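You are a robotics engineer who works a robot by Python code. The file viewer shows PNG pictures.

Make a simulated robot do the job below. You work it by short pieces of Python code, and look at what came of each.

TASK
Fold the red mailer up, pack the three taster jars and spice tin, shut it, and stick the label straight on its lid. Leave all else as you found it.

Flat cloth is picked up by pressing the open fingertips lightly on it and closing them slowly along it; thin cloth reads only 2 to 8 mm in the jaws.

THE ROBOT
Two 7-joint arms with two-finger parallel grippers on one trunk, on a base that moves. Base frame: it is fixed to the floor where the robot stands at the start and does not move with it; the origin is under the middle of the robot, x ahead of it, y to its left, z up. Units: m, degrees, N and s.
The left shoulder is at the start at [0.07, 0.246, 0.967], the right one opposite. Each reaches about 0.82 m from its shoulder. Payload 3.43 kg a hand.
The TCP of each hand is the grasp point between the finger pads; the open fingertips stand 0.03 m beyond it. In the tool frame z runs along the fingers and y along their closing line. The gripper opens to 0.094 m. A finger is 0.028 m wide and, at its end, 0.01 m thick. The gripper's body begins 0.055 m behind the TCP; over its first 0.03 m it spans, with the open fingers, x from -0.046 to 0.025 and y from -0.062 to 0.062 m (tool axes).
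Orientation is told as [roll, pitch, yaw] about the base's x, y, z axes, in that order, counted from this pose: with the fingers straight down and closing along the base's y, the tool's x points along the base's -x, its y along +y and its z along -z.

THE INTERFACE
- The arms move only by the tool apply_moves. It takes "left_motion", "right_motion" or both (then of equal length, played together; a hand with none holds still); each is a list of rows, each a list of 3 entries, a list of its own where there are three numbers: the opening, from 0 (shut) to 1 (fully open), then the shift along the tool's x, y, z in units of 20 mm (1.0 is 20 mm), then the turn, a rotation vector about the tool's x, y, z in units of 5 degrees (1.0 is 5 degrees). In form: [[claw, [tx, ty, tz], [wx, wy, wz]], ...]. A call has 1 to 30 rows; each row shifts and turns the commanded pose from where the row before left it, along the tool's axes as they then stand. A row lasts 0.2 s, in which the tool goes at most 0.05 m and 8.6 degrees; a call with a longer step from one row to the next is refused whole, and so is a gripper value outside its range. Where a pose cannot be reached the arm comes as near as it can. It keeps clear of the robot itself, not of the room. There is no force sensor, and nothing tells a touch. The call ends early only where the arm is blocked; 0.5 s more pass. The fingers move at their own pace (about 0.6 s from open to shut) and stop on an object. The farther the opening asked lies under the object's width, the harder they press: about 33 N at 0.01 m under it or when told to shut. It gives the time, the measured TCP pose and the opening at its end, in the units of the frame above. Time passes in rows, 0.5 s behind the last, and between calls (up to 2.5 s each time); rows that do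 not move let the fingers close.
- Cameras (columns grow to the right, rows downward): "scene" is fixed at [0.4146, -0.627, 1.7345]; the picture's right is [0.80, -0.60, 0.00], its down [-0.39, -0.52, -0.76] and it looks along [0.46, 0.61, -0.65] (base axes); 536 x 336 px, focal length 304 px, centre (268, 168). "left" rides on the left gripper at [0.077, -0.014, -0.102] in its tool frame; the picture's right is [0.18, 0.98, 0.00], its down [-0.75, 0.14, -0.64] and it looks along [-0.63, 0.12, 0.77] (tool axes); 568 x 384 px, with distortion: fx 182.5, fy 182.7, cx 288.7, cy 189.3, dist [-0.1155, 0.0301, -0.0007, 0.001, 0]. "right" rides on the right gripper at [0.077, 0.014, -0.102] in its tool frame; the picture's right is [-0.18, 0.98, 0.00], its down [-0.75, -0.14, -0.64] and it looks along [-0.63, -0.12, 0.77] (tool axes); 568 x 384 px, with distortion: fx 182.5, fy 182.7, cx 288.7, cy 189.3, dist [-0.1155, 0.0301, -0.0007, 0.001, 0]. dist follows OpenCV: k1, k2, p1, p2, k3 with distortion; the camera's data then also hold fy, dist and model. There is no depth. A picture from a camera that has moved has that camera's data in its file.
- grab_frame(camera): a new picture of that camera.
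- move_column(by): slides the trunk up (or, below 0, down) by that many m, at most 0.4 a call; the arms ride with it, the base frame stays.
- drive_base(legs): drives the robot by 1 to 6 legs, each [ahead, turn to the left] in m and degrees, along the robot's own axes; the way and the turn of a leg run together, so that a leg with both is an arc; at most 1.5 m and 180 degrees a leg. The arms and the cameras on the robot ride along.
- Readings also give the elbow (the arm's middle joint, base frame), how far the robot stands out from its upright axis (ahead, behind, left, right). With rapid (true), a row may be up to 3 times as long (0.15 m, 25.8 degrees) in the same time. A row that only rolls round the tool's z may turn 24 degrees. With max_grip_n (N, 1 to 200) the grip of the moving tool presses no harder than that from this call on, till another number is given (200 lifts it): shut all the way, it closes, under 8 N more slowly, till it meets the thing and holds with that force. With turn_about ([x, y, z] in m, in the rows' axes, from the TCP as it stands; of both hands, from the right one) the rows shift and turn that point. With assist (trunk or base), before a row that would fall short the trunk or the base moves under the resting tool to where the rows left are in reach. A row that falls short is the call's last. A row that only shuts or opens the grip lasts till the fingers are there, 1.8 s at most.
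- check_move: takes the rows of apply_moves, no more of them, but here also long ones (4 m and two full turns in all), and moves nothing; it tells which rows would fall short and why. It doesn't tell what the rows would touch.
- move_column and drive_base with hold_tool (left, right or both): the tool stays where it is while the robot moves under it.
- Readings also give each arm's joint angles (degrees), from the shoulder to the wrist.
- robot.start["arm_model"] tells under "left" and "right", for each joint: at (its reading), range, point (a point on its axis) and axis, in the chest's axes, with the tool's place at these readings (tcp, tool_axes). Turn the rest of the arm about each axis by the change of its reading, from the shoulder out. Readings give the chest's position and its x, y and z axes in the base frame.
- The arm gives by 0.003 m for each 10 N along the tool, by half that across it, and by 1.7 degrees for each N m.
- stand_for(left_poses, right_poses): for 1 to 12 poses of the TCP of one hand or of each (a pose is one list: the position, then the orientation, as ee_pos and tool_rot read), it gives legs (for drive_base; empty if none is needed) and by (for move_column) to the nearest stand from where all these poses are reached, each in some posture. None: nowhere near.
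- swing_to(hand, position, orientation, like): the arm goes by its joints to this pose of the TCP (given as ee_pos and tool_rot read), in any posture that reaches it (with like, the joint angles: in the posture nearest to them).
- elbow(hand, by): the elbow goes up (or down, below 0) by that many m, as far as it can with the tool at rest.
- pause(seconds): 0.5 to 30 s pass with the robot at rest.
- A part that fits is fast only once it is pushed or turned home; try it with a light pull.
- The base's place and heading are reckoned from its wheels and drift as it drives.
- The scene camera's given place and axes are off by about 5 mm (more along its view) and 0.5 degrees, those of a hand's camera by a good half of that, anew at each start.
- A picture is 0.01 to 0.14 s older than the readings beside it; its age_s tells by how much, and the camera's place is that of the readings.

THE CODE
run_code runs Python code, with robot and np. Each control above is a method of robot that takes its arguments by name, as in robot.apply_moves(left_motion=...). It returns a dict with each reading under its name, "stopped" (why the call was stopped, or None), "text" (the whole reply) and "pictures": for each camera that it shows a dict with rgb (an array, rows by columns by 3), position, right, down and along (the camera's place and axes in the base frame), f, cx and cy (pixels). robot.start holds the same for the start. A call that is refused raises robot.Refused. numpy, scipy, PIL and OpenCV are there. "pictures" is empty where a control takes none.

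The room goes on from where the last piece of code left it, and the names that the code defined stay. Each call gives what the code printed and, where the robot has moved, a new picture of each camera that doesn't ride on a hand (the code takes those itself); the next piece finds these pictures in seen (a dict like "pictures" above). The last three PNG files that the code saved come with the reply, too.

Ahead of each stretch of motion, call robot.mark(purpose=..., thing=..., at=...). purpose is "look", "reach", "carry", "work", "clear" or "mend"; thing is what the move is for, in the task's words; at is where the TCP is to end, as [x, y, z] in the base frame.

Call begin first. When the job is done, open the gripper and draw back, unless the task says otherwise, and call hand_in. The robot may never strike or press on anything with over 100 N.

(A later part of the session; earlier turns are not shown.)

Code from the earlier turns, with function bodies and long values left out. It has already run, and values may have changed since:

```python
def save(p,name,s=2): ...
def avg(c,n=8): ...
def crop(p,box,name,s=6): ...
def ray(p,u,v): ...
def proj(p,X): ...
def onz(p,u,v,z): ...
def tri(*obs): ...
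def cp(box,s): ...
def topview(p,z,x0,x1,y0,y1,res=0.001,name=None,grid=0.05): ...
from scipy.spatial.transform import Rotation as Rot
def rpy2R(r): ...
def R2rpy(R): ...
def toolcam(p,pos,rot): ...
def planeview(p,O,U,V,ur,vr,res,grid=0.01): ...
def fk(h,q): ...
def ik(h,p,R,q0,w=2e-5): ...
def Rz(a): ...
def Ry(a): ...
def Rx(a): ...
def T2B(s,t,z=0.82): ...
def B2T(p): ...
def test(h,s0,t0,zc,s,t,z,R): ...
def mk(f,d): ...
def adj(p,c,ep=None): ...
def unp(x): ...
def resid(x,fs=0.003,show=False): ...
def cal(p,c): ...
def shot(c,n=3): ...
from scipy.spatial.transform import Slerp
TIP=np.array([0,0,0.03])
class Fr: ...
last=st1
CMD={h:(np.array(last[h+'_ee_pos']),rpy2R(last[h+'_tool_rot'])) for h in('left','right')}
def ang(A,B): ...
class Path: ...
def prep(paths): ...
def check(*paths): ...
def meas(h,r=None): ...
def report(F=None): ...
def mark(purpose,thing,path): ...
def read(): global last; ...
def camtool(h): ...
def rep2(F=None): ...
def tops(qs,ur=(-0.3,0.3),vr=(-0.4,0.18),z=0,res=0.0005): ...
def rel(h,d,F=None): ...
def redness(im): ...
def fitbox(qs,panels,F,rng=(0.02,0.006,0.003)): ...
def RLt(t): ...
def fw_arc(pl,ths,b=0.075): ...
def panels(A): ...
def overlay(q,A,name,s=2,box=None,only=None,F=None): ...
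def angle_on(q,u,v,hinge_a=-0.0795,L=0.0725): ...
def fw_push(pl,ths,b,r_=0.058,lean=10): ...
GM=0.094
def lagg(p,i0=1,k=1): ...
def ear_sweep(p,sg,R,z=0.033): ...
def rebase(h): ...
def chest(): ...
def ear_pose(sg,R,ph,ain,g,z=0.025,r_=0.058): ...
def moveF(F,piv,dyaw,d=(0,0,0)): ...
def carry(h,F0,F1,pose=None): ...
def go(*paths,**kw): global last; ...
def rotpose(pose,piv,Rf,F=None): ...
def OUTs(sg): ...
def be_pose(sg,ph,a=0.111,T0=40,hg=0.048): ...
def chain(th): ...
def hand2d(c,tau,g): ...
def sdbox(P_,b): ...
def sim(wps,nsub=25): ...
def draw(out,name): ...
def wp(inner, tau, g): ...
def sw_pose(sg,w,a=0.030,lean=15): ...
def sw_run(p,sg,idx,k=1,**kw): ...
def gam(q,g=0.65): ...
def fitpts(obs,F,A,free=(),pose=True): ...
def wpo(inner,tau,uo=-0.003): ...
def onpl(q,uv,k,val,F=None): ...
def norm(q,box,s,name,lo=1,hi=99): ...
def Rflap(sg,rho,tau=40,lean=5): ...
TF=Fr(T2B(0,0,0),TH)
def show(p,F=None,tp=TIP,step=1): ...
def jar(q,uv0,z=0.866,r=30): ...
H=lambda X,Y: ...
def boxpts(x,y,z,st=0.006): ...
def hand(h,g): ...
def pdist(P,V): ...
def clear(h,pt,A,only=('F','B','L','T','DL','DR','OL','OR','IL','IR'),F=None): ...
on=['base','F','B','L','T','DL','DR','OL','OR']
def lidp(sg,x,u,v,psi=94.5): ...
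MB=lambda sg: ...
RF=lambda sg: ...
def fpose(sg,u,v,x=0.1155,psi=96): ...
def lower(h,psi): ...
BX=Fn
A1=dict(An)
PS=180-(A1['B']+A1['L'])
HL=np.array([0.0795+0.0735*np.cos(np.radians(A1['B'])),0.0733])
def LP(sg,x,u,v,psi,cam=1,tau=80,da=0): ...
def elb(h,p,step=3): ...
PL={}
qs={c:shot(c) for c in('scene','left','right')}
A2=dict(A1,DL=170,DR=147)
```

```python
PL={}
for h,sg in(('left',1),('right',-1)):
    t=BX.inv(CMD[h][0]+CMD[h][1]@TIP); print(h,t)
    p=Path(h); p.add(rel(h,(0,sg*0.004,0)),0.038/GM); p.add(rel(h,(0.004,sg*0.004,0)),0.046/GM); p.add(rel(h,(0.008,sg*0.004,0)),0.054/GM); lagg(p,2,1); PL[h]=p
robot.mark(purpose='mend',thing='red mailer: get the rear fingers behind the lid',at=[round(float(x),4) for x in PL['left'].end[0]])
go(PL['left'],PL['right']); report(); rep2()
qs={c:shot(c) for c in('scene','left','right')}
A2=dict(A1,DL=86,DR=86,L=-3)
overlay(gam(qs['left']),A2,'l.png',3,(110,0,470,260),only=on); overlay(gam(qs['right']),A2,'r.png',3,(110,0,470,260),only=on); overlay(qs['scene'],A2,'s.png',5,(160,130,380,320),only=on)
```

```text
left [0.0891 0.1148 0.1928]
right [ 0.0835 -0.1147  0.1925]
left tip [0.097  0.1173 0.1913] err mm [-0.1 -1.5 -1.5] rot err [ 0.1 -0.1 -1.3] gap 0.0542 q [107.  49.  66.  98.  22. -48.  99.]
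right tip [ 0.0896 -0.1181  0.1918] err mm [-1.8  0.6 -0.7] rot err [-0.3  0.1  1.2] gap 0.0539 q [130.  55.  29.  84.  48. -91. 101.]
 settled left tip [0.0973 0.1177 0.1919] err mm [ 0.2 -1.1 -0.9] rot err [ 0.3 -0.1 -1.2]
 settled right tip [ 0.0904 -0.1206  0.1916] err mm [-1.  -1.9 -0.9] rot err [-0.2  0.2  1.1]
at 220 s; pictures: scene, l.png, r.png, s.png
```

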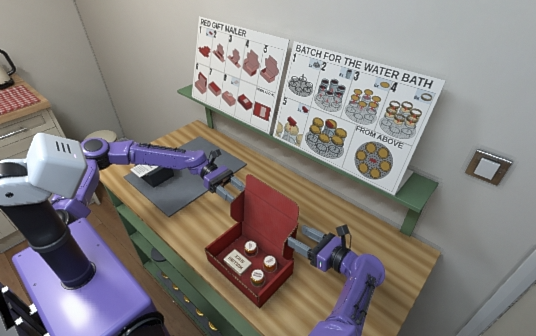

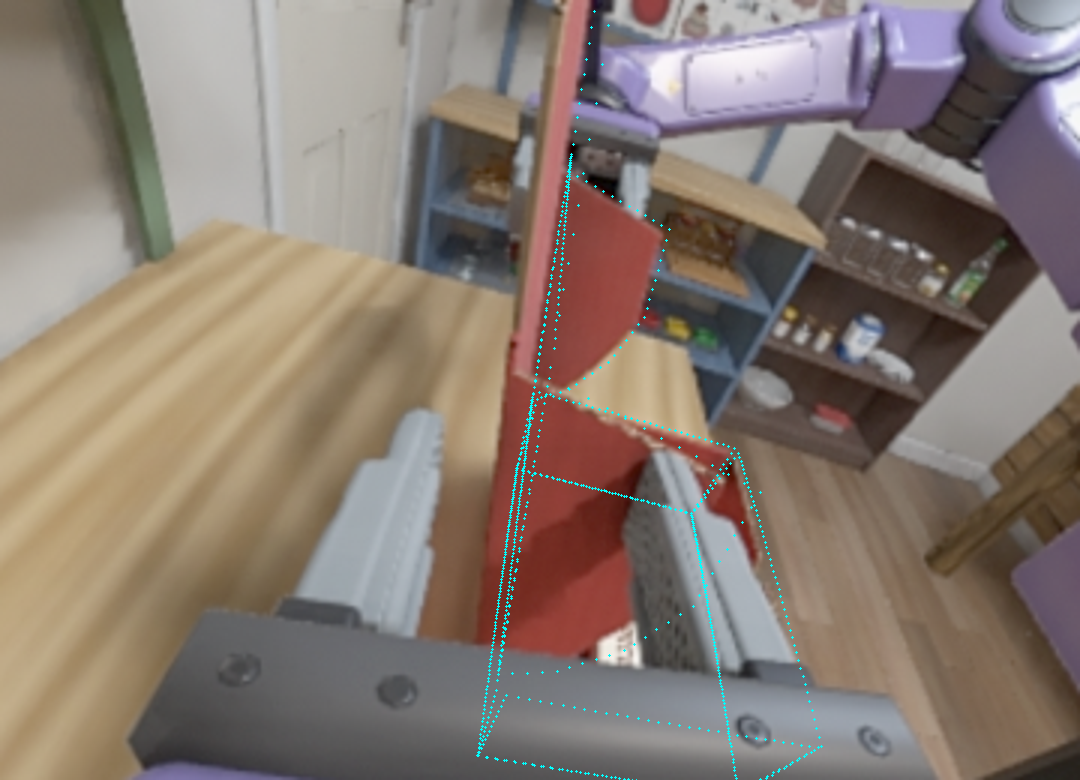

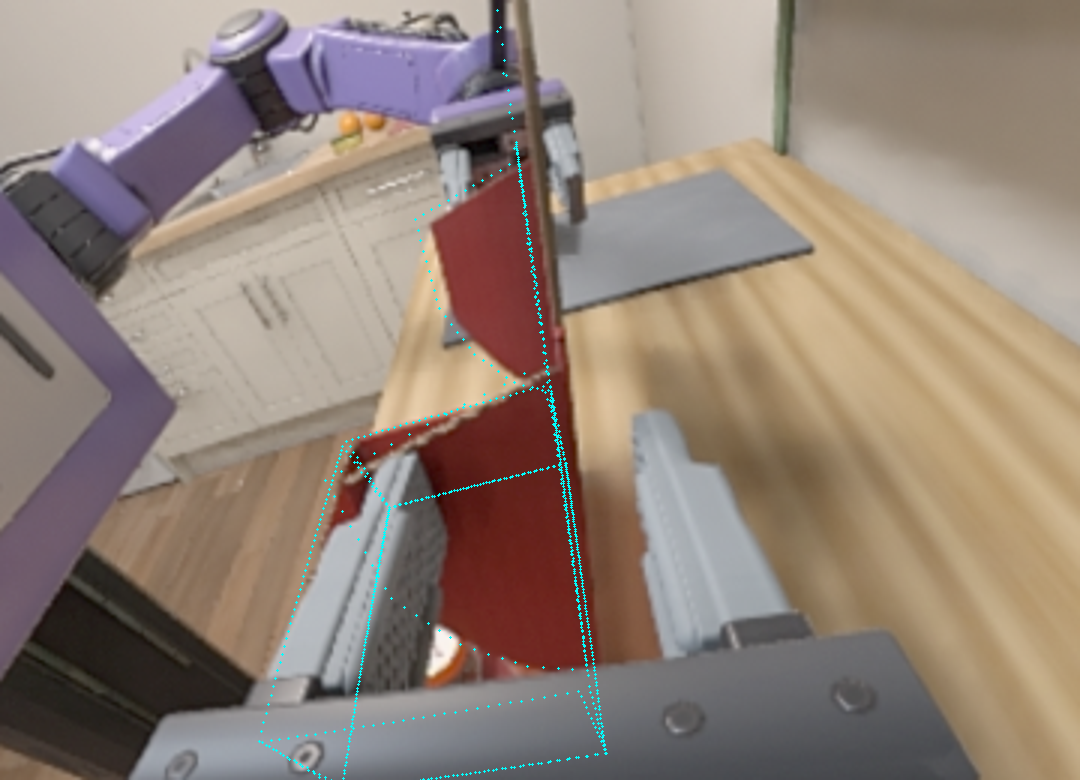

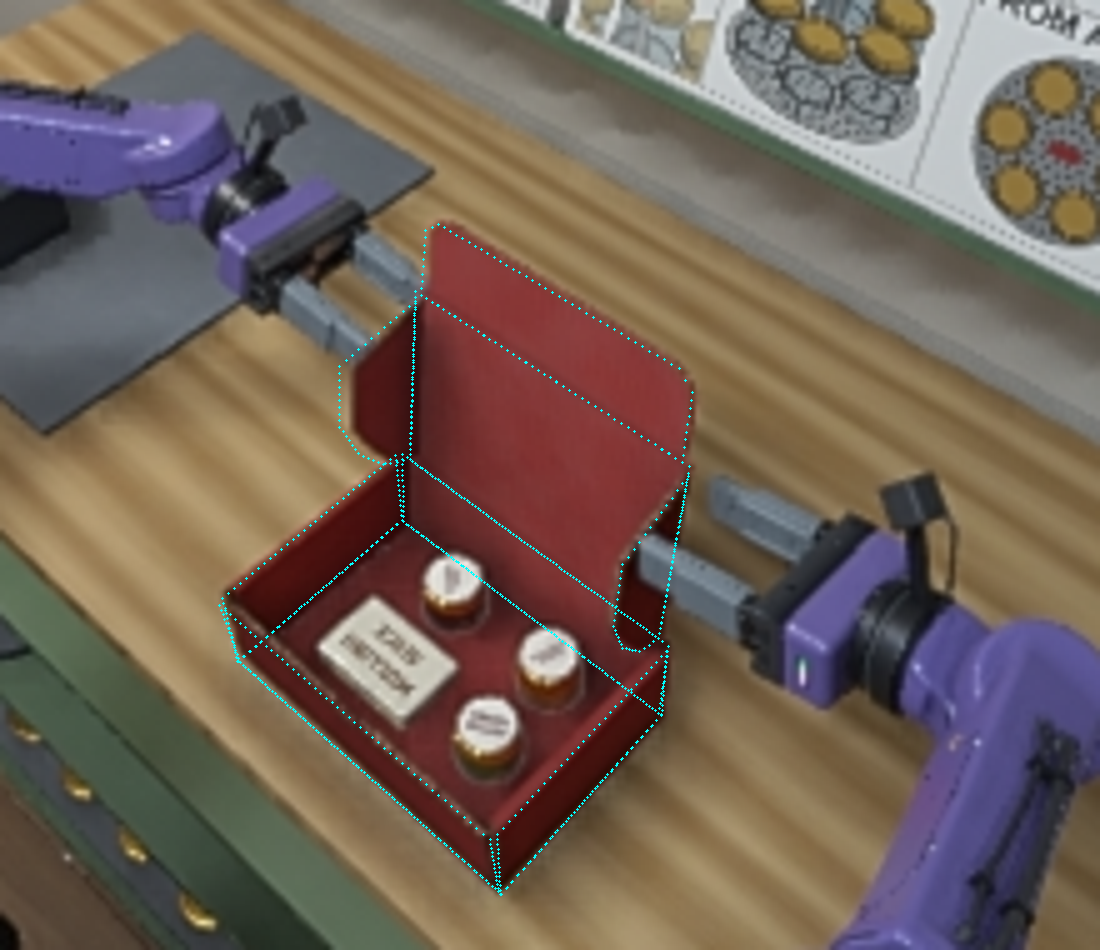

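```python
cl=cp((110,0),3); cr=cp((110,0),3); cs=cp((160,130),5); L_,R_,S_=qs['left'],qs['right'],qs['scene']
obs=[(L_,('F',2),cl(735,453)),(L_,('DR',4),cl(663,236)),(L_,('DL',5),cl(513,374)),(L_,('DR',5),cl(568,176)),
(R_,('F',1),cr(349,446)),(R_,('DL',4),cr(429,222)),(R_,('DR',5),cr(560,368)),(R_,('DL',5),cr(520,165)),(R_,('DR',4),cr(345,481)),
(S_,(-0.080,-0.124,-0.002),cs(502,888)),(S_,('F',1),cs(224,594)),(S_,('DL',4),cs(352,372)),(S_,('T',2),cs(441,220)),(S_,('DR',4),cs(622,558))]
Fn,An=fitpts(obs,BX,dict(A1,DL=86,DR=86),free=('L','DL','DR'))
overlay(gam(L_),An,'l.png',3,(110,0,470,260),only=on,F=Fn); overlay(gam(R_),An,'r.png',3,(110,0,470,260),only=on,F=Fn); overlay(S_,An,'s.png',5,(160,130,380,320),only=on,F=Fn)
```

```text
res [-0.4  0.2  0.2 -2.4  4.2 -0.7 -1.8 -2.3  1.  -1.3 -1.6 -0.3 -0.4 -3.3  3.1 -3.  -2.2 -1.1  0.4  0.2  0.5  0.5  0.7 -0.9  0.6 -0.1  0.9  0.6] 
rel [6.1 1.5 0. ] -0.65 T [ 0.1308 -0.2345  0.823 ] 0.4 {'L': np.float64(-2.5), 'DL': np.float64(94.3), 'DR': np.float64(85.2)}
at 220 s; pictures: l.png, r.png, s.png
```

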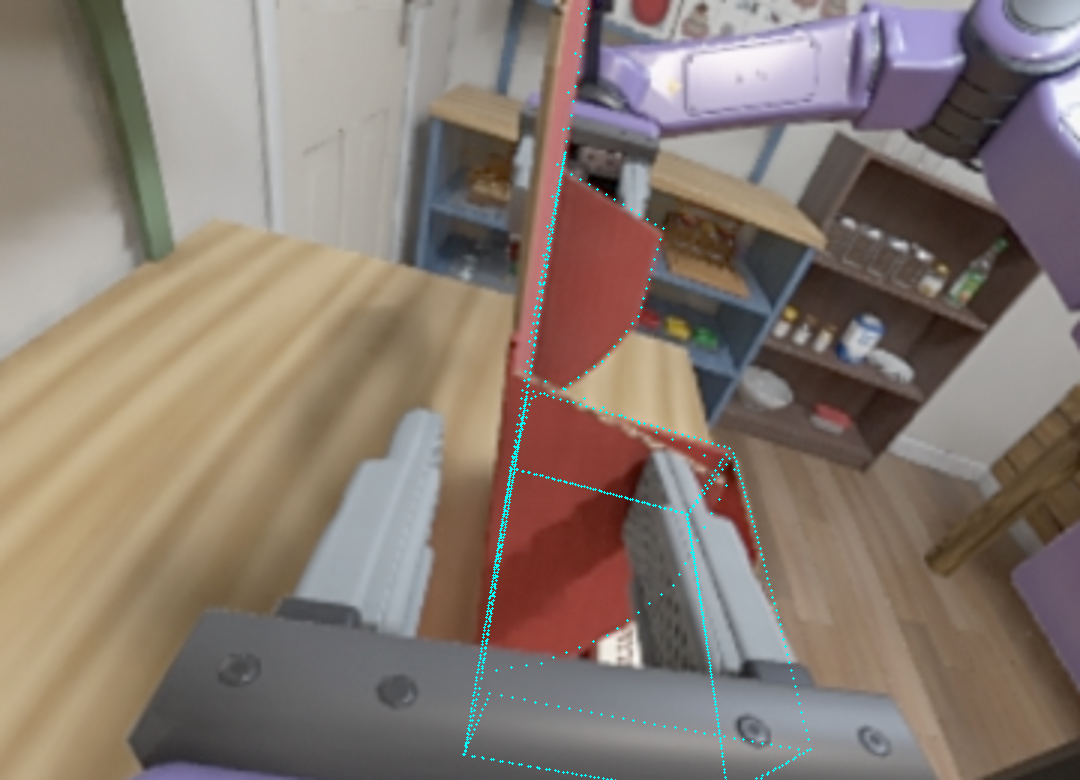

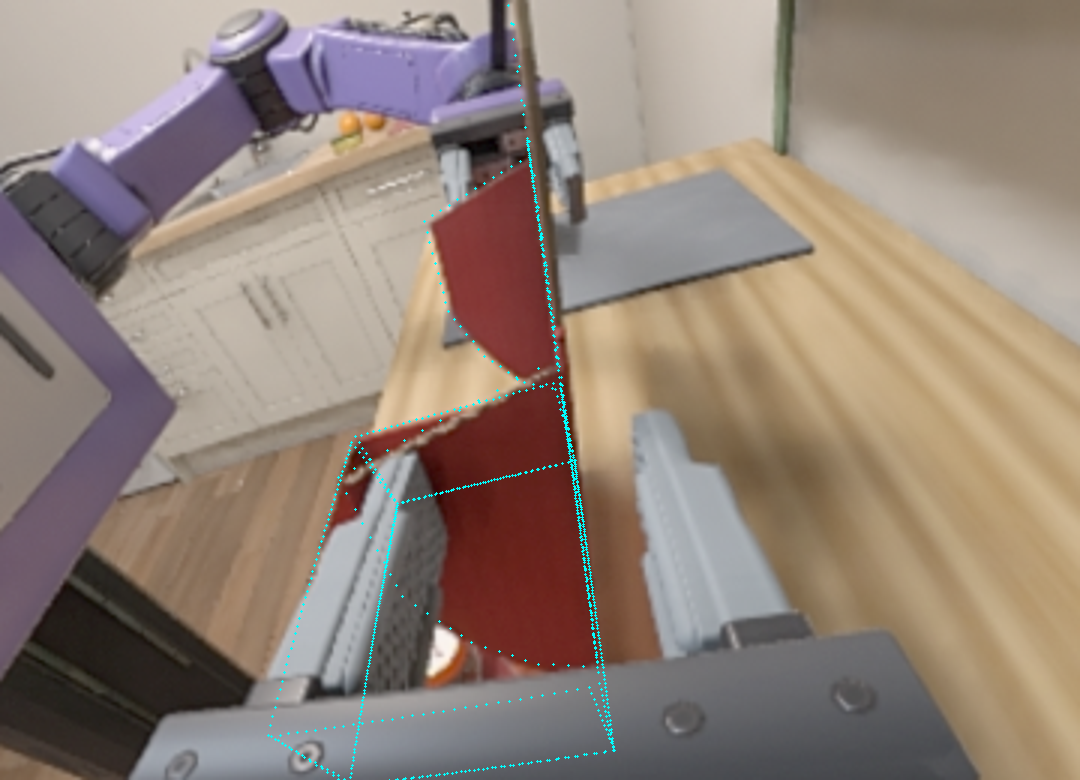

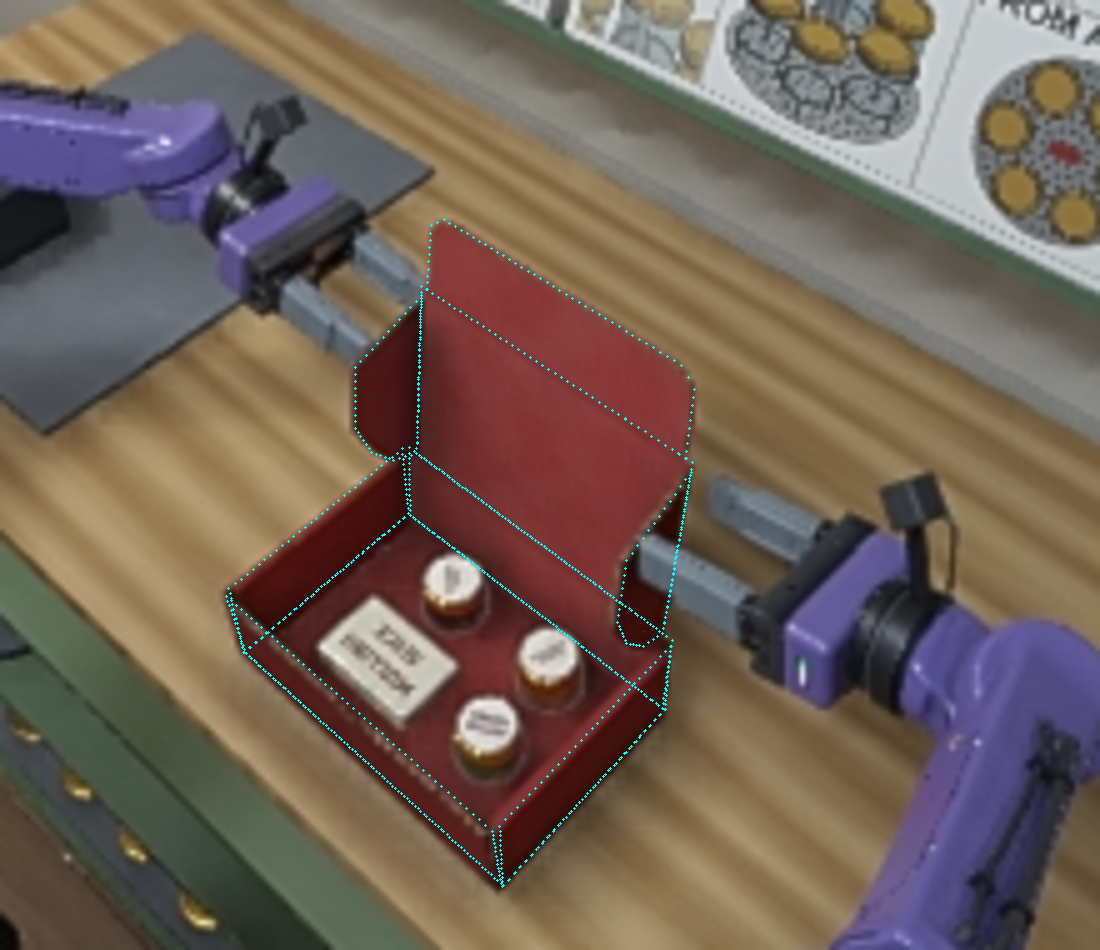

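```python
BX=Fn; A1=dict(An); PS=180-(A1['B']+A1['L'])
for h in('left','right'): rebase(h)
PL={}
for h,sg in(('left',1),('right',-1)):
    p=Path(h)
    for u in(-1,-8): p.add(LP(sg,0.118,u/1000,0.008,PS),0.054/GM)
    PL[h]=p
mark('work','red mailer: fold the side flaps of the lid in',PL['left'])
ok=go(PL['left'],PL['right']); report()
err=[abs((BX.R.T@(meas(h)[0]-CMD[h][0]))[1]) for h in('left','right')]
if ok and max(err)<0.0035:
    for h,sg in(('left',1),('right',-1)):
        p=Path(h)
        seq=[(-17,-15,48),(-26,-11,41),(-33,-8,33),(-38,-6,24),(-38,-5,14),(-38,-5,0)] if sg>0 else [(-17,-15,48),(-26,-11,41),(-33,-8,34),(-38,-6,29),(-38,-5,28),(-38,-5,28)]
        for u,vb,g in seq: p.add(LP(sg,0.118,u/1000,(vb+max(g,12)/2)/1000,PS),g/1000/GM)
        lagg(p,1,1); PL[h]=p
    go(PL['left'],PL['right']); report(); rep2()
qs={c:shot(c) for c in('scene','left','right')}
A2=dict(A1,DL=170,DR=147)
overlay(gam(qs['left']),A2,'l.png',3,(110,0,470,260),only=on); overlay(gam(qs['right']),A2,'r.png',3,(110,0,470,260),only=on); overlay(qs['scene'],A2,'s.png',5,(160,130,380,320),only=on)
```

```text
left tip [0.0885 0.1062 0.1925] err mm [-1.5  1.2  1.1] rot err [ 0.2 -0.1  0.1] gap 0.0541 q [107.  46.  66.  95.  23. -51. 102.]
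right tip [ 0.0907 -0.1053  0.1908] err mm [ 0.7 -0.3 -0.6] rot err [-0.2 -0.1 -0.2] gap 0.0538 q [129.  53.  30.  83.  49. -90. 103.]
left tip [0.0939 0.0745 0.1935] err mm [-3.1 -0.5  2.9] rot err [ 0.  -0.4 -1.1] gap 0.0089 q [106.  40.  67.  92.  24. -50. 101.]
right tip [ 0.0902 -0.0747  0.1927] err mm [1.2 0.3 1.2] rot err [-0.2  0.  -0.2] gap 0.0289 q [129.  51.  31.  87.  48. -85. 100.]
 settled left tip [0.0943 0.0757 0.1924] err mm [-2.6  0.7  1.8] rot err [ 0.1 -0.5 -1.1]
 settled right tip [ 0.0902 -0.0755  0.191 ] err mm [ 1.1 -0.5 -0.6] rot err [-0.2  0.  -0.3]
at 224 s; pictures: scene, l.png, r.png, s.png
```

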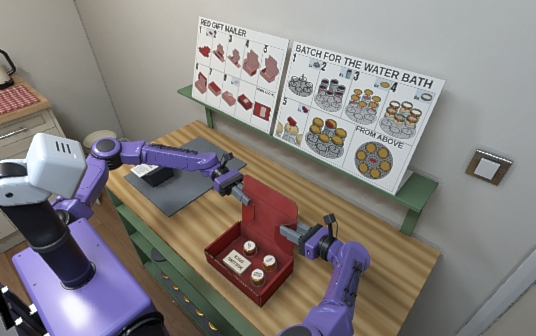

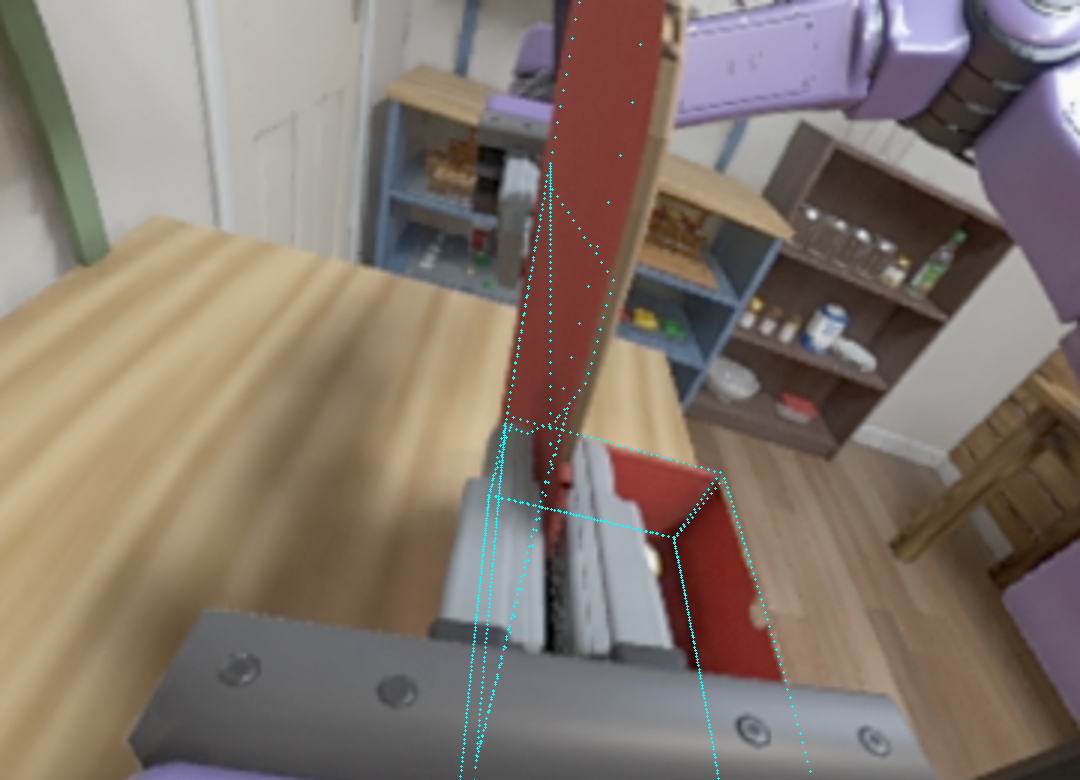

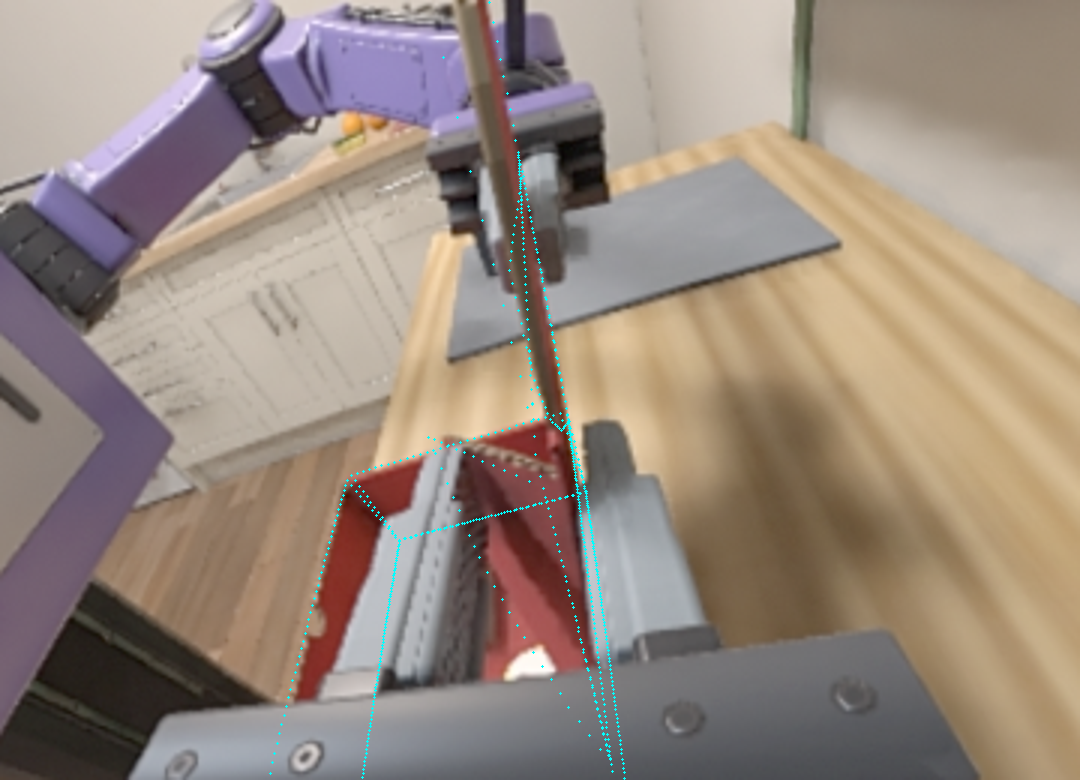

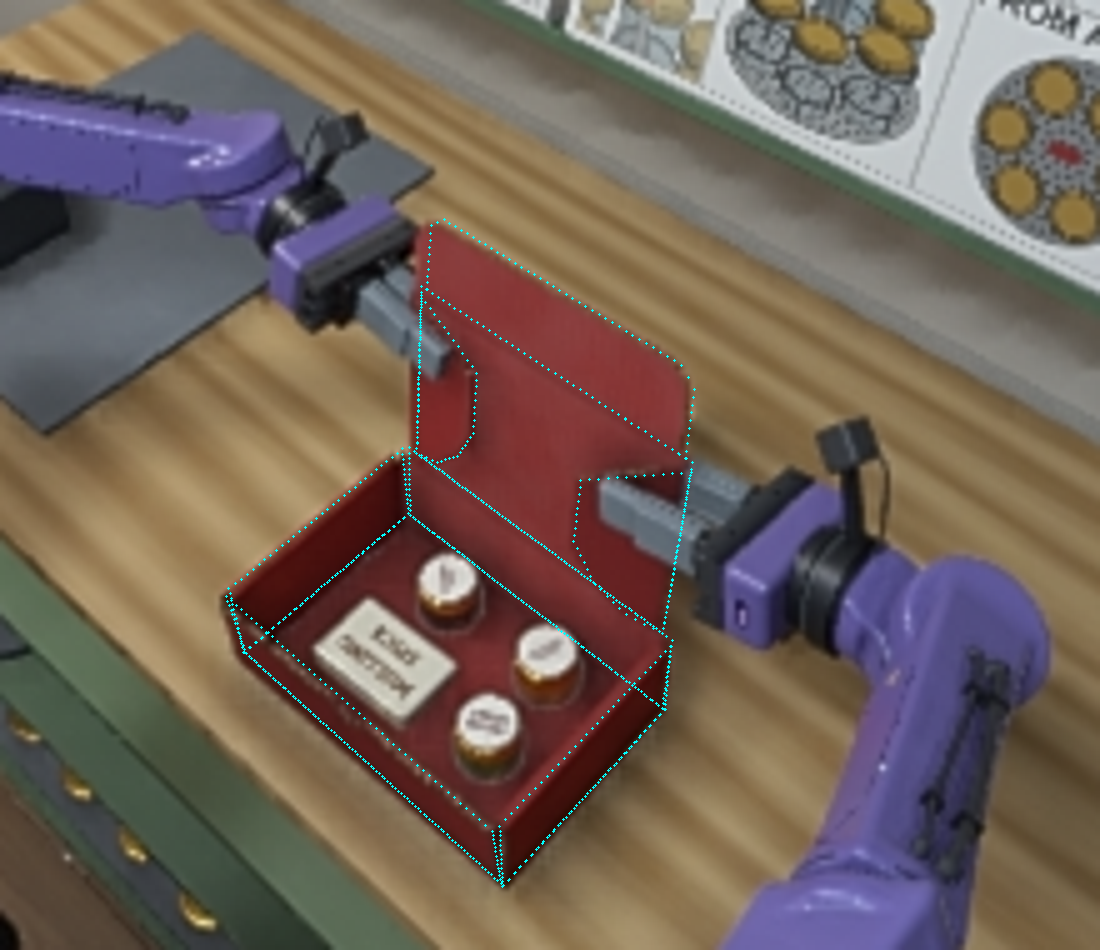

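```python
BX=moveF(BX,(0,-0.12,0),0.9); PS=95.5
pm,Rm=meas('left'); pm=(pm+camtool('left')[0])/2
C0={'left':(0.3*CMD['left'][0]+0.7*pm,Slerp([0,1],Rot.from_matrix([CMD['left'][1],Rm]))(0.7).as_matrix()),'right':CMD['right']}
BX0=BX
def swing(h,psi,da): 
    p,R=rotpose(C0[h],(HL[0],0,HL[1]),Ry(-(PS-psi)),BX0); return (p+BX0.R@np.array([da,0,0]),R)
print(BX0.inv(swing('left',42,0)[0]), lidp(1,0.123,-0.008,0,42))
PL={}
for h in('left','right'):
    p=Path(h)
    for ps in(92,86,79,72,65,58,51,45,42): p.add(swing(h,ps,0.032*(PS-ps)/(PS-42)))
    PL[h]=p
check(PL['left'],PL['right'])
```

```text
[-0.0064  0.1031  0.1591] [-0.0068  0.105   0.1556]
check 9 rows: every row is in reach
at 224 s; pictures: scene
```

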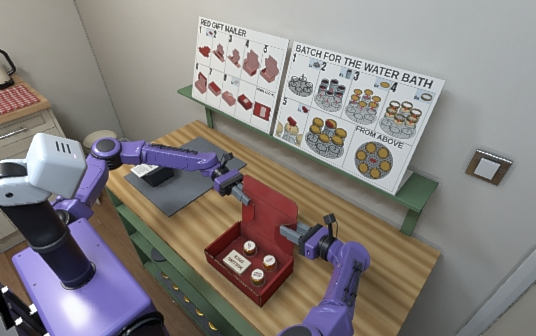

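```python
mark('work','red mailer: lower the lid with its side flaps inside',PL['left'])
go(PL['left'],PL['right']); BX=Fr(BX0.P(0.032,0,0),BX0.yaw); report(); rep2()
qs={c:shot(c) for c in('scene','left','right')}
A2=dict(A1,DL=175,DR=147,L=52)
overlay(gam(qs['left']),A2,'l.png',2,only=on); overlay(gam(qs['right']),A2,'r.png',2,only=on); overlay(qs['scene'],A2,'s.png',5,(160,130,380,320),only=on)
```

```text
left tip [-0.0041  0.0725  0.1548] err mm [-1.1 -1.1 -0.1] rot err [ 1.   0.5 -0. ] gap 0.0084 q [ 92.  54.  78. 117.   2. -22.  45.]
right tip [-0.0054 -0.0756  0.1483] err mm [2.  0.8 0.5] rot err [-0.6  0.1 -0. ] gap 0.0288 q [133.  73.  30. 109.  30. -64.  38.]
 settled left tip [-0.0048  0.0741  0.1541] err mm [-1.7  0.5 -0.8] rot err [ 1.   0.4 -0.1]
 settled right tip [-0.0048 -0.076   0.1479] err mm [2.6 0.4 0.1] rot err [-0.6 -0.1 -0.2]
at 226 s; pictures: scene, l.png, r.png, s.png
```

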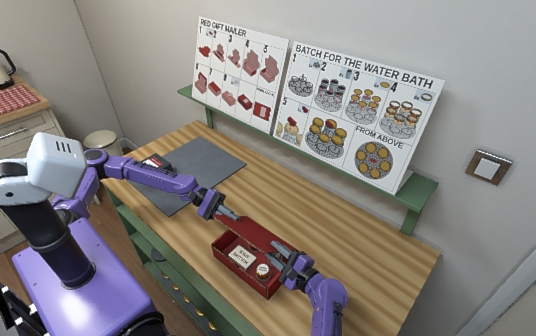

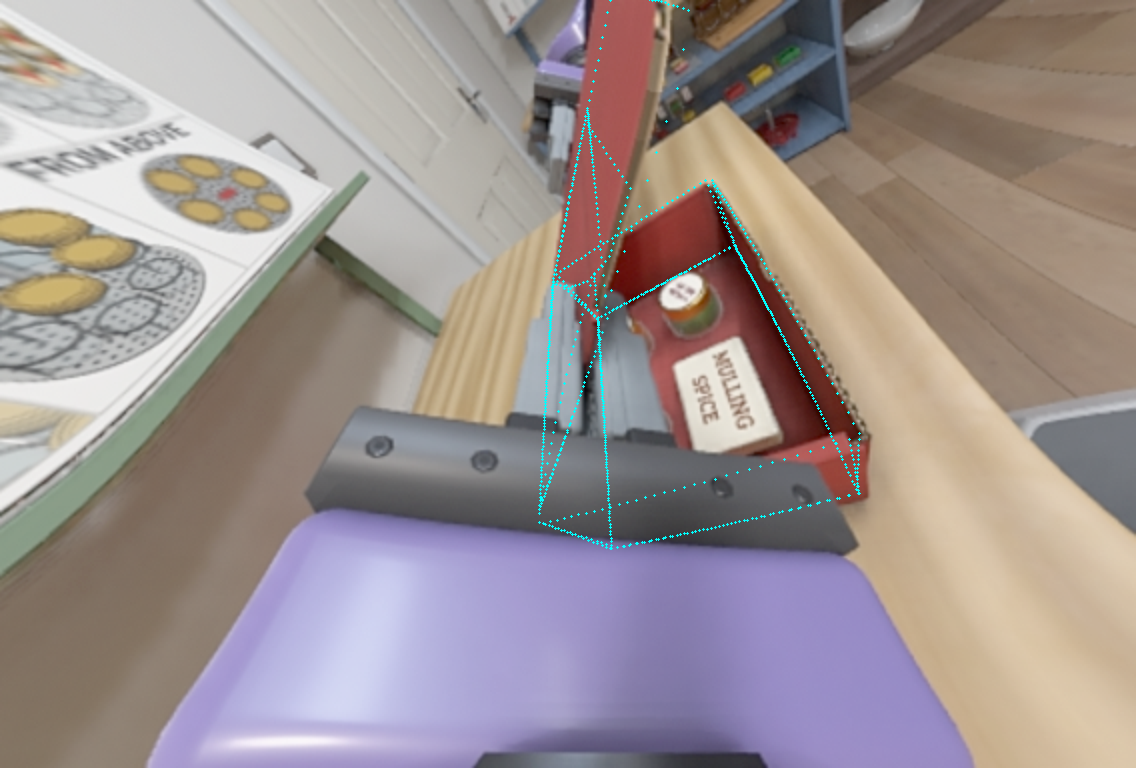

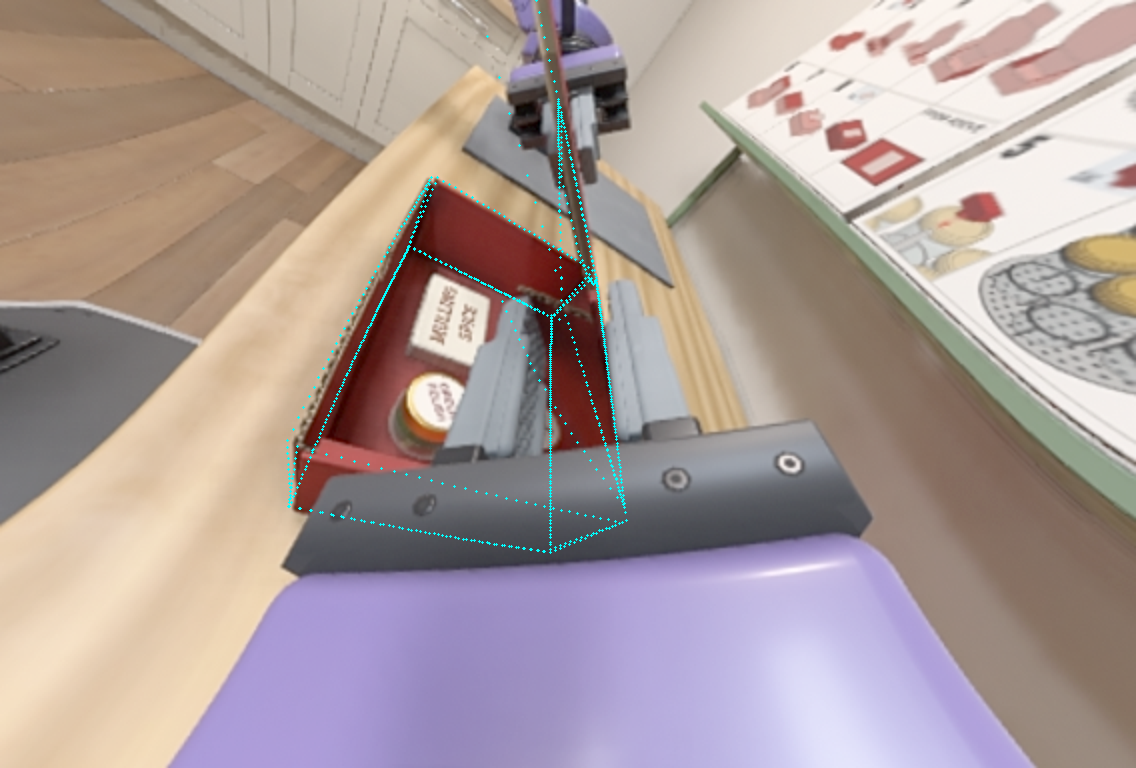

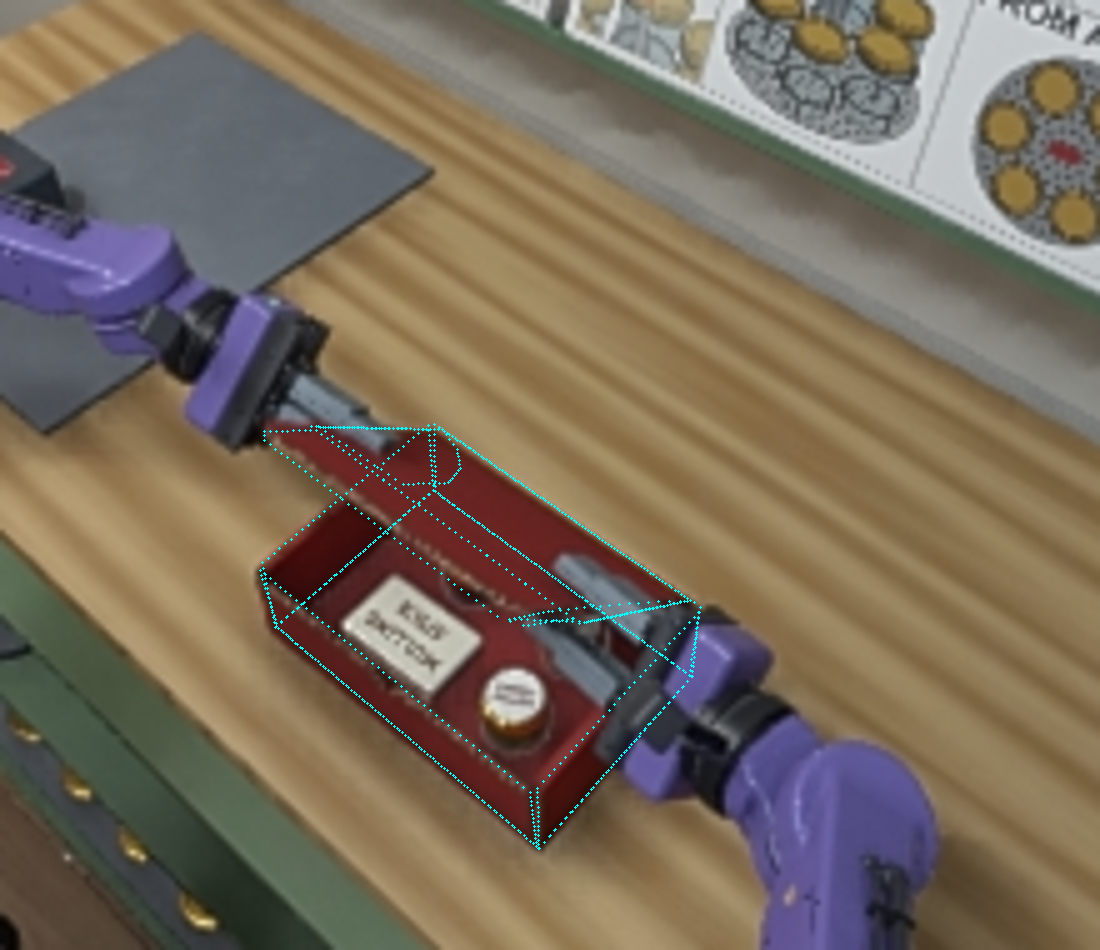

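```python
PSI=42
def tuckp(r,th,psi,off=0.0025):
    p=np.radians(psi); t=np.radians(psi-th); c=HL+0.155*np.array([-np.cos(p),np.sin(p)])
    return c+r*np.array([-np.cos(t),np.sin(t)])+off*np.array([np.sin(t),np.cos(t)])
RT=Ry(-4); BT=-0.018
FC=np.array([0.0125,0,0.029]); RC=np.array([-0.0125,0,0.029])
def tpose(r,th,psi,corner): a,z=tuckp(r,th,psi); return BX.pose((a,BT,z),RT,tp=corner)
pr=Path('right')
pr.add(LP(-1,0.118,-0.036,0.013,PSI),0.044/GM)
pr.add(LP(-1,0.119,-0.018,0.014,PSI),0.044/GM)
pr.add(LP(-1,0.121,0.008,0.014,PSI),0.044/GM)
st=tpose(0.054,0,PSI,FC); st=(st[0]+np.array([0,0,0.008]),st[1])
pr.to(st,0.0,via=[BX.P(-0.005,-0.19,0.16),BX.P(-0.02,-0.17,0.27),BX.P(-0.05,-0.03,0.27)],rf=(0.12,0.95),gf=(0.3,0.6),w=7.6)
A3=dict(A1,DL=175,DR=88,L=52,T=0)
for i,pt in enumerate(pr.pts): print(i,BX.inv(pt[0]+pt[1]@TIP).round(3),clear('right',pt,A3))
f=Path('right'); f.pts=list(pr.pts)
for r,th,c in[(0.054,0,FC),(0.054,20,FC),(0.031,42,RC),(0.036,60,RC),(0.039,80,RC),(0.039,100,RC)]: f.add(tpose(r,th,PSI,c))
for ps in(36,30,24,18): f.add(tpose(0.039,100,ps,RC))
check(f); elb('right',f)
```

```text
0 [-0.007 -0.076  0.148] {'fing': ('DR', 0), 'body': ('L', 43), 'wrist': ('L', 100), 'cam': ('T', 79)}
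1 [-0.012 -0.077  0.143] {'fing': ('DR', 1), 'body': ('L', 43), 'wrist': ('L', 101), 'cam': ('T', 80)}
2 [-0.013 -0.095  0.143] {'fing': ('DR', 0), 'body': ('L', 61), 'wrist': ('table', 117), 'cam': ('T', 98)}
3 [-0.015 -0.121  0.144] {'fing': ('DR', 4), 'body': ('L', 88), 'wrist': ('table', 118), 'cam': ('T', 124)}
4 [-0.014 -0.129  0.146] {'fing': ('DR', 12), 'body': ('L', 96), 'wrist': ('table', 120), 'cam': ('T', 132)}
5 [-0.013 -0.138  0.151] {'fing': ('DR', 21), 'body': ('table', 101), 'wrist': ('table', 125), 'cam': ('T', 141)}
6 [-0.012 -0.146  0.158] {'fing': ('DR', 30), 'body': ('table', 109), 'wrist': ('table', 133), 'cam': ('T', 150)}
7 [-0.012 -0.153  0.169] {'fing': ('DR', 39), 'body': ('L', 120), 'wrist': ('table', 155), 'cam': ('T', 155)}
8 [-0.013 -0.156  0.182] {'fing': ('L', 45), 'body': ('L', 126), 'wrist': ('T', 180), 'cam': ('T', 159)}
9 [-0.015 -0.154  0.195] {'fing': ('L', 46), 'body': ('T', 128), 'wrist': ('T', 180), 'cam': ('T', 160)}
10 [-0.018 -0.149  0.209] {'fing': ('L', 47), 'body': ('T', 125), 'wrist': ('T', 178), 'cam': ('T', 160)}
11 [-0.021 -0.14   0.22 ] {'fing': ('T', 43), 'body': ('T', 121), 'wrist': ('T', 175), 'cam': ('T', 158)}
12 [-0.025 -0.129  0.23 ] {'fing': ('T', 39), 'body': ('T', 116), 'wrist': ('T', 172), 'cam': ('T', 157)}
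13 [-0.029 -0.117  0.238] {'fing': ('T', 35), 'body': ('T', 113), 'wrist': ('T', 169), 'cam': ('T', 155)}
14 [-0.033 -0.103  0.244] {'fing': ('T', 36), 'body': ('T', 110), 'wrist': ('T', 167), 'cam': ('T', 153)}
15 [-0.037 -0.089  0.248] {'fing': ('T', 36), 'body': ('T', 108), 'wrist': ('T', 164), 'cam': ('T', 152)}
16 [-0.04  -0.075  0.249] {'fing': ('T', 35), 'body': ('T', 105), 'wrist': ('T', 162), 'cam': ('T', 152)}
17 [-0.044 -0.061  0.249] {'fing': ('T', 33), 'body': ('T', 103), 'wrist': ('T', 160), 'cam': ('T', 152)}
18 [-0.047 -0.049  0.247] {'fing': ('T', 30), 'body': ('T', 101), 'wrist': ('T', 159), 'cam': ('T', 152)}
19 [-0.05  -0.037  0.243] {'fing': ('T', 26), 'body': ('T', 100), 'wrist': ('T', 158), 'cam': ('T', 150)}
20 [-0.053 -0.028  0.238] {'fing': ('T', 20), 'body': ('T', 98), 'wrist': ('T', 156), 'cam': ('T', 145)}
21 [-0.055 -0.021  0.23 ] {'fing': ('T', 14), 'body': ('T', 93), 'wrist': ('T', 150), 'cam': ('T', 139)}
22 [-0.056 -0.018  0.223] {'fing': ('T', 7), 'body': ('T', 86), 'wrist': ('T', 143), 'cam': ('T', 132)}
check 32 rows: every row is in reach
  0 [133.  73.  29. 109.  30. -65.  38.] 0.0 elbow [-0.16 -0.65  1.12]
  3 [136.  79.  27. 105.  26. -73.  44.] 0.0 elbow [-0.18 -0.66  1.1 ]
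  6 [139.  81.  27. 102.  25. -79.  50.] 0.0 elbow [-0.19 -0.66  1.1 ]
  9 [149.  76.  28. 100.  15. -87.  61.] 0.0 elbow [-0.18 -0.65  1.13]
  12 [156.  65.  31. 101.   8. -91.  67.] 0.0 elbow [-0.17 -0.63  1.18]
  15 [160.  51.  36. 104.   2. -92.  70.] 0.0 elbow [-0.16 -0.59  1.24]
  18 [162.  38.  40. 106.  -4. -92.  72.] 0.0 elbow [-0.15 -0.54  1.29]
  21 [162.  28.  44. 109.  -9. -90.  74.] 0.0 elbow [-0.14 -0.49  1.32]
  24 [162.  28.  43. 115. -13. -84.  75.] 0.0 elbow [-0.14 -0.5   1.31]
  27 [159.  29.  41. 121. -21. -76.  75.] 0.0 elbow [-0.13 -0.5   1.31]
  30 [156.  28.  40. 124. -27. -68.  76.] 0.0 elbow [-0.12 -0.49  1.3 ]
  32 [153.  26.  38. 127. -33. -62.  77.] 0.0 elbow [-0.1  -0.49  1.3 ]
at 226 s; pictures: scene
```

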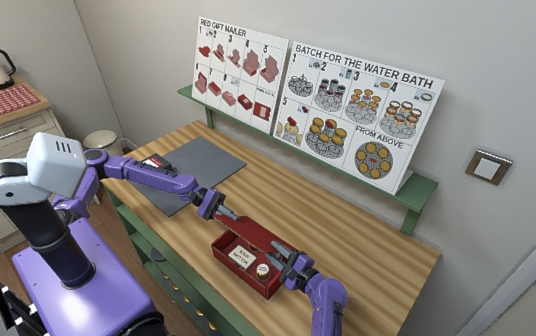

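```python
mark('reach','red mailer: front flap of the lid',pr)
go(pr); report(); rep2()
qs={c:shot(c) for c in('scene','left','right')}
overlay(gam(qs['left']),A3,'l.png',2,only=on); overlay(gam(qs['right']),A3,'r.png',2,only=on); overlay(qs['scene'],A3,'s.png',5,(160,130,380,320),only=on)
```

```text
left tip [-0.0035  0.0726  0.1545] err mm [-0.5 -1.  -0.4] rot err [1.1 0.4 0.3] gap 0.0083 q [ 92.  55.  78. 117.   2. -21.  45.]
right tip [-0.0557 -0.0163  0.2223] err mm [ 0.8  1.7 -0.6] rot err [-0.4  0.1 -0.3] gap 0.0 q [157.  30.  49. 110. -13. -93.  80.]
 settled left tip [-0.0033  0.0724  0.1546] err mm [-0.2 -1.2 -0.2] rot err [1.1 0.3 0.4]
 settled right tip [-0.0547 -0.0166  0.2224] err mm [ 1.8  1.4 -0.5] rot err [-0.4  0.1 -0.4]
at 231 s; pictures: scene, l.png, r.png, s.png
```

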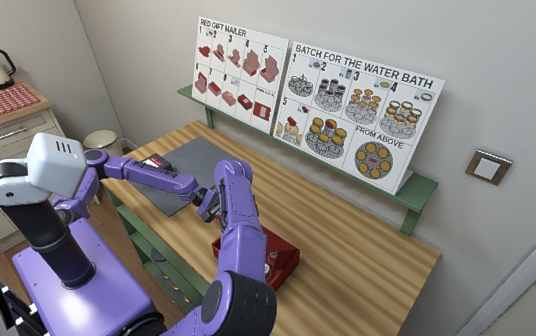

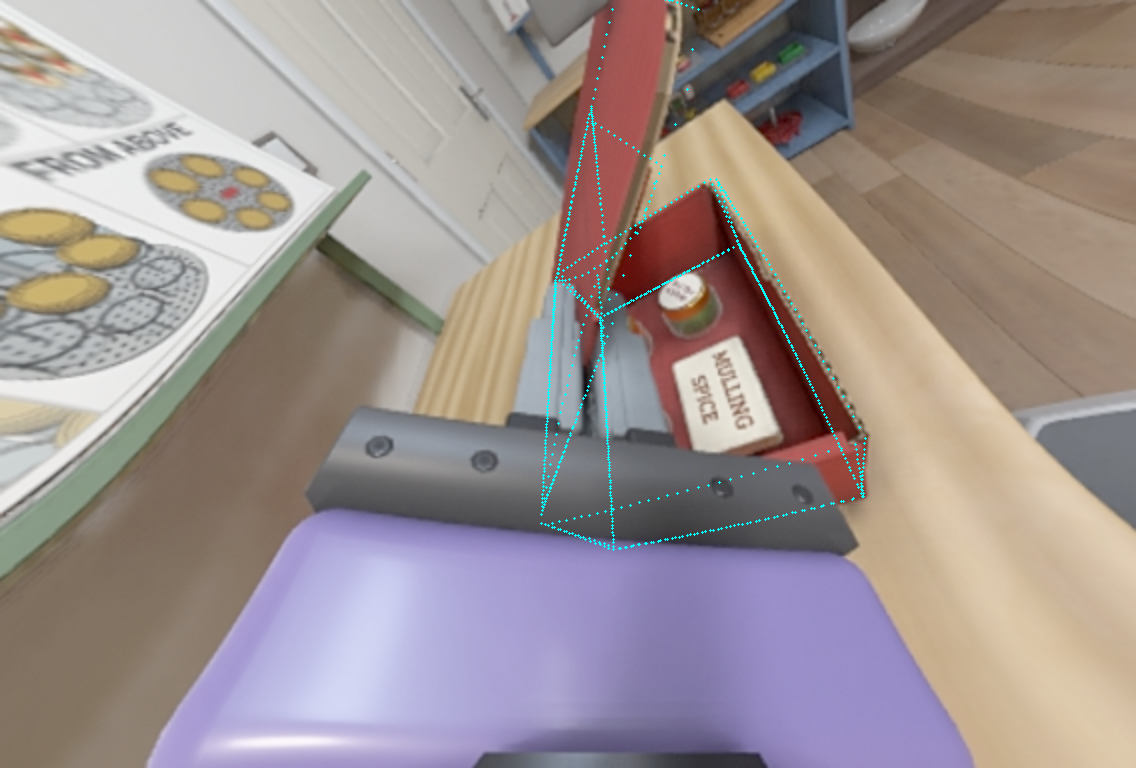

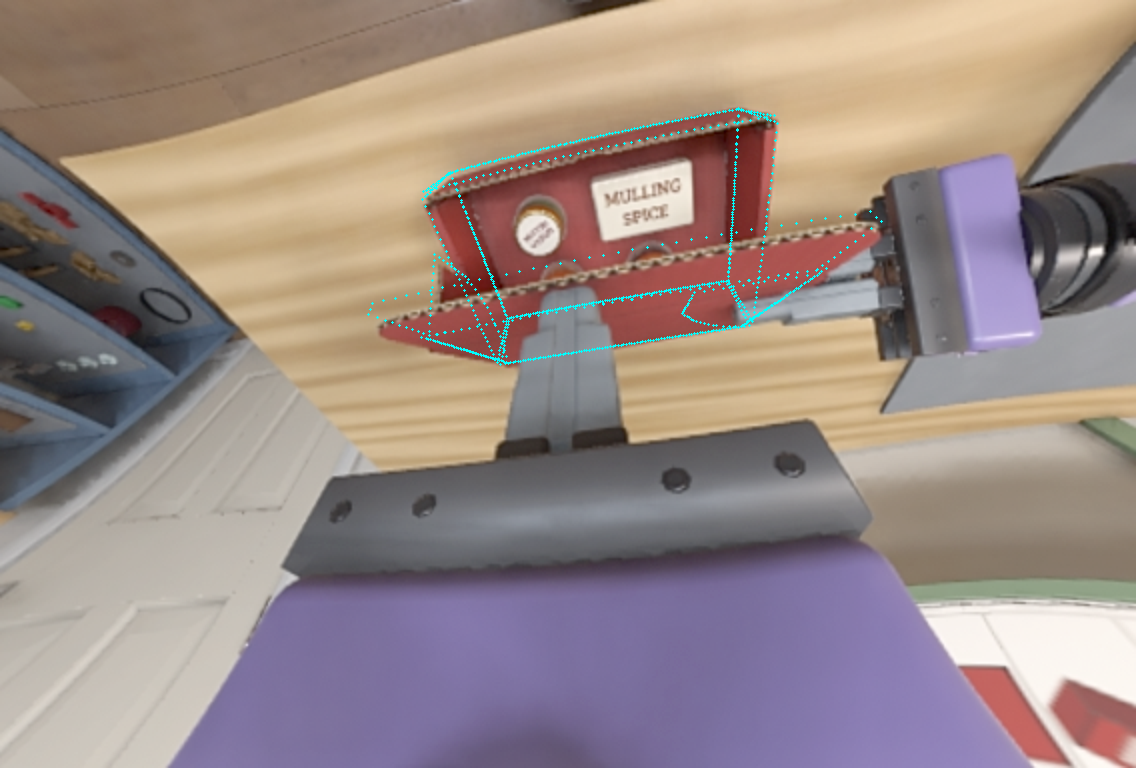

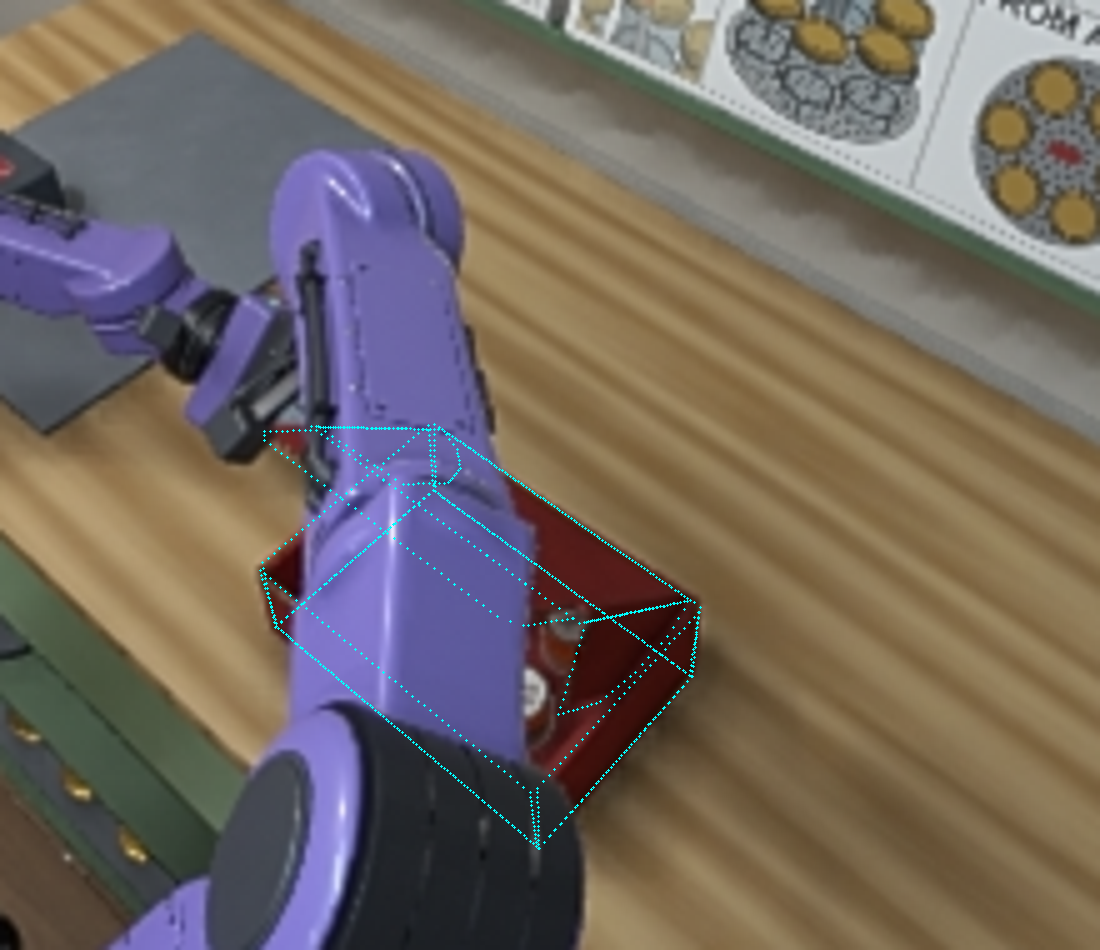

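```python
crop(gam(qs['right']),(170,40,460,200),'r.png',5); crop(gam(qs['left']),(260,0,460,260),'l.png',4)
```

```text
at 231 s; pictures: r.png, l.png
```

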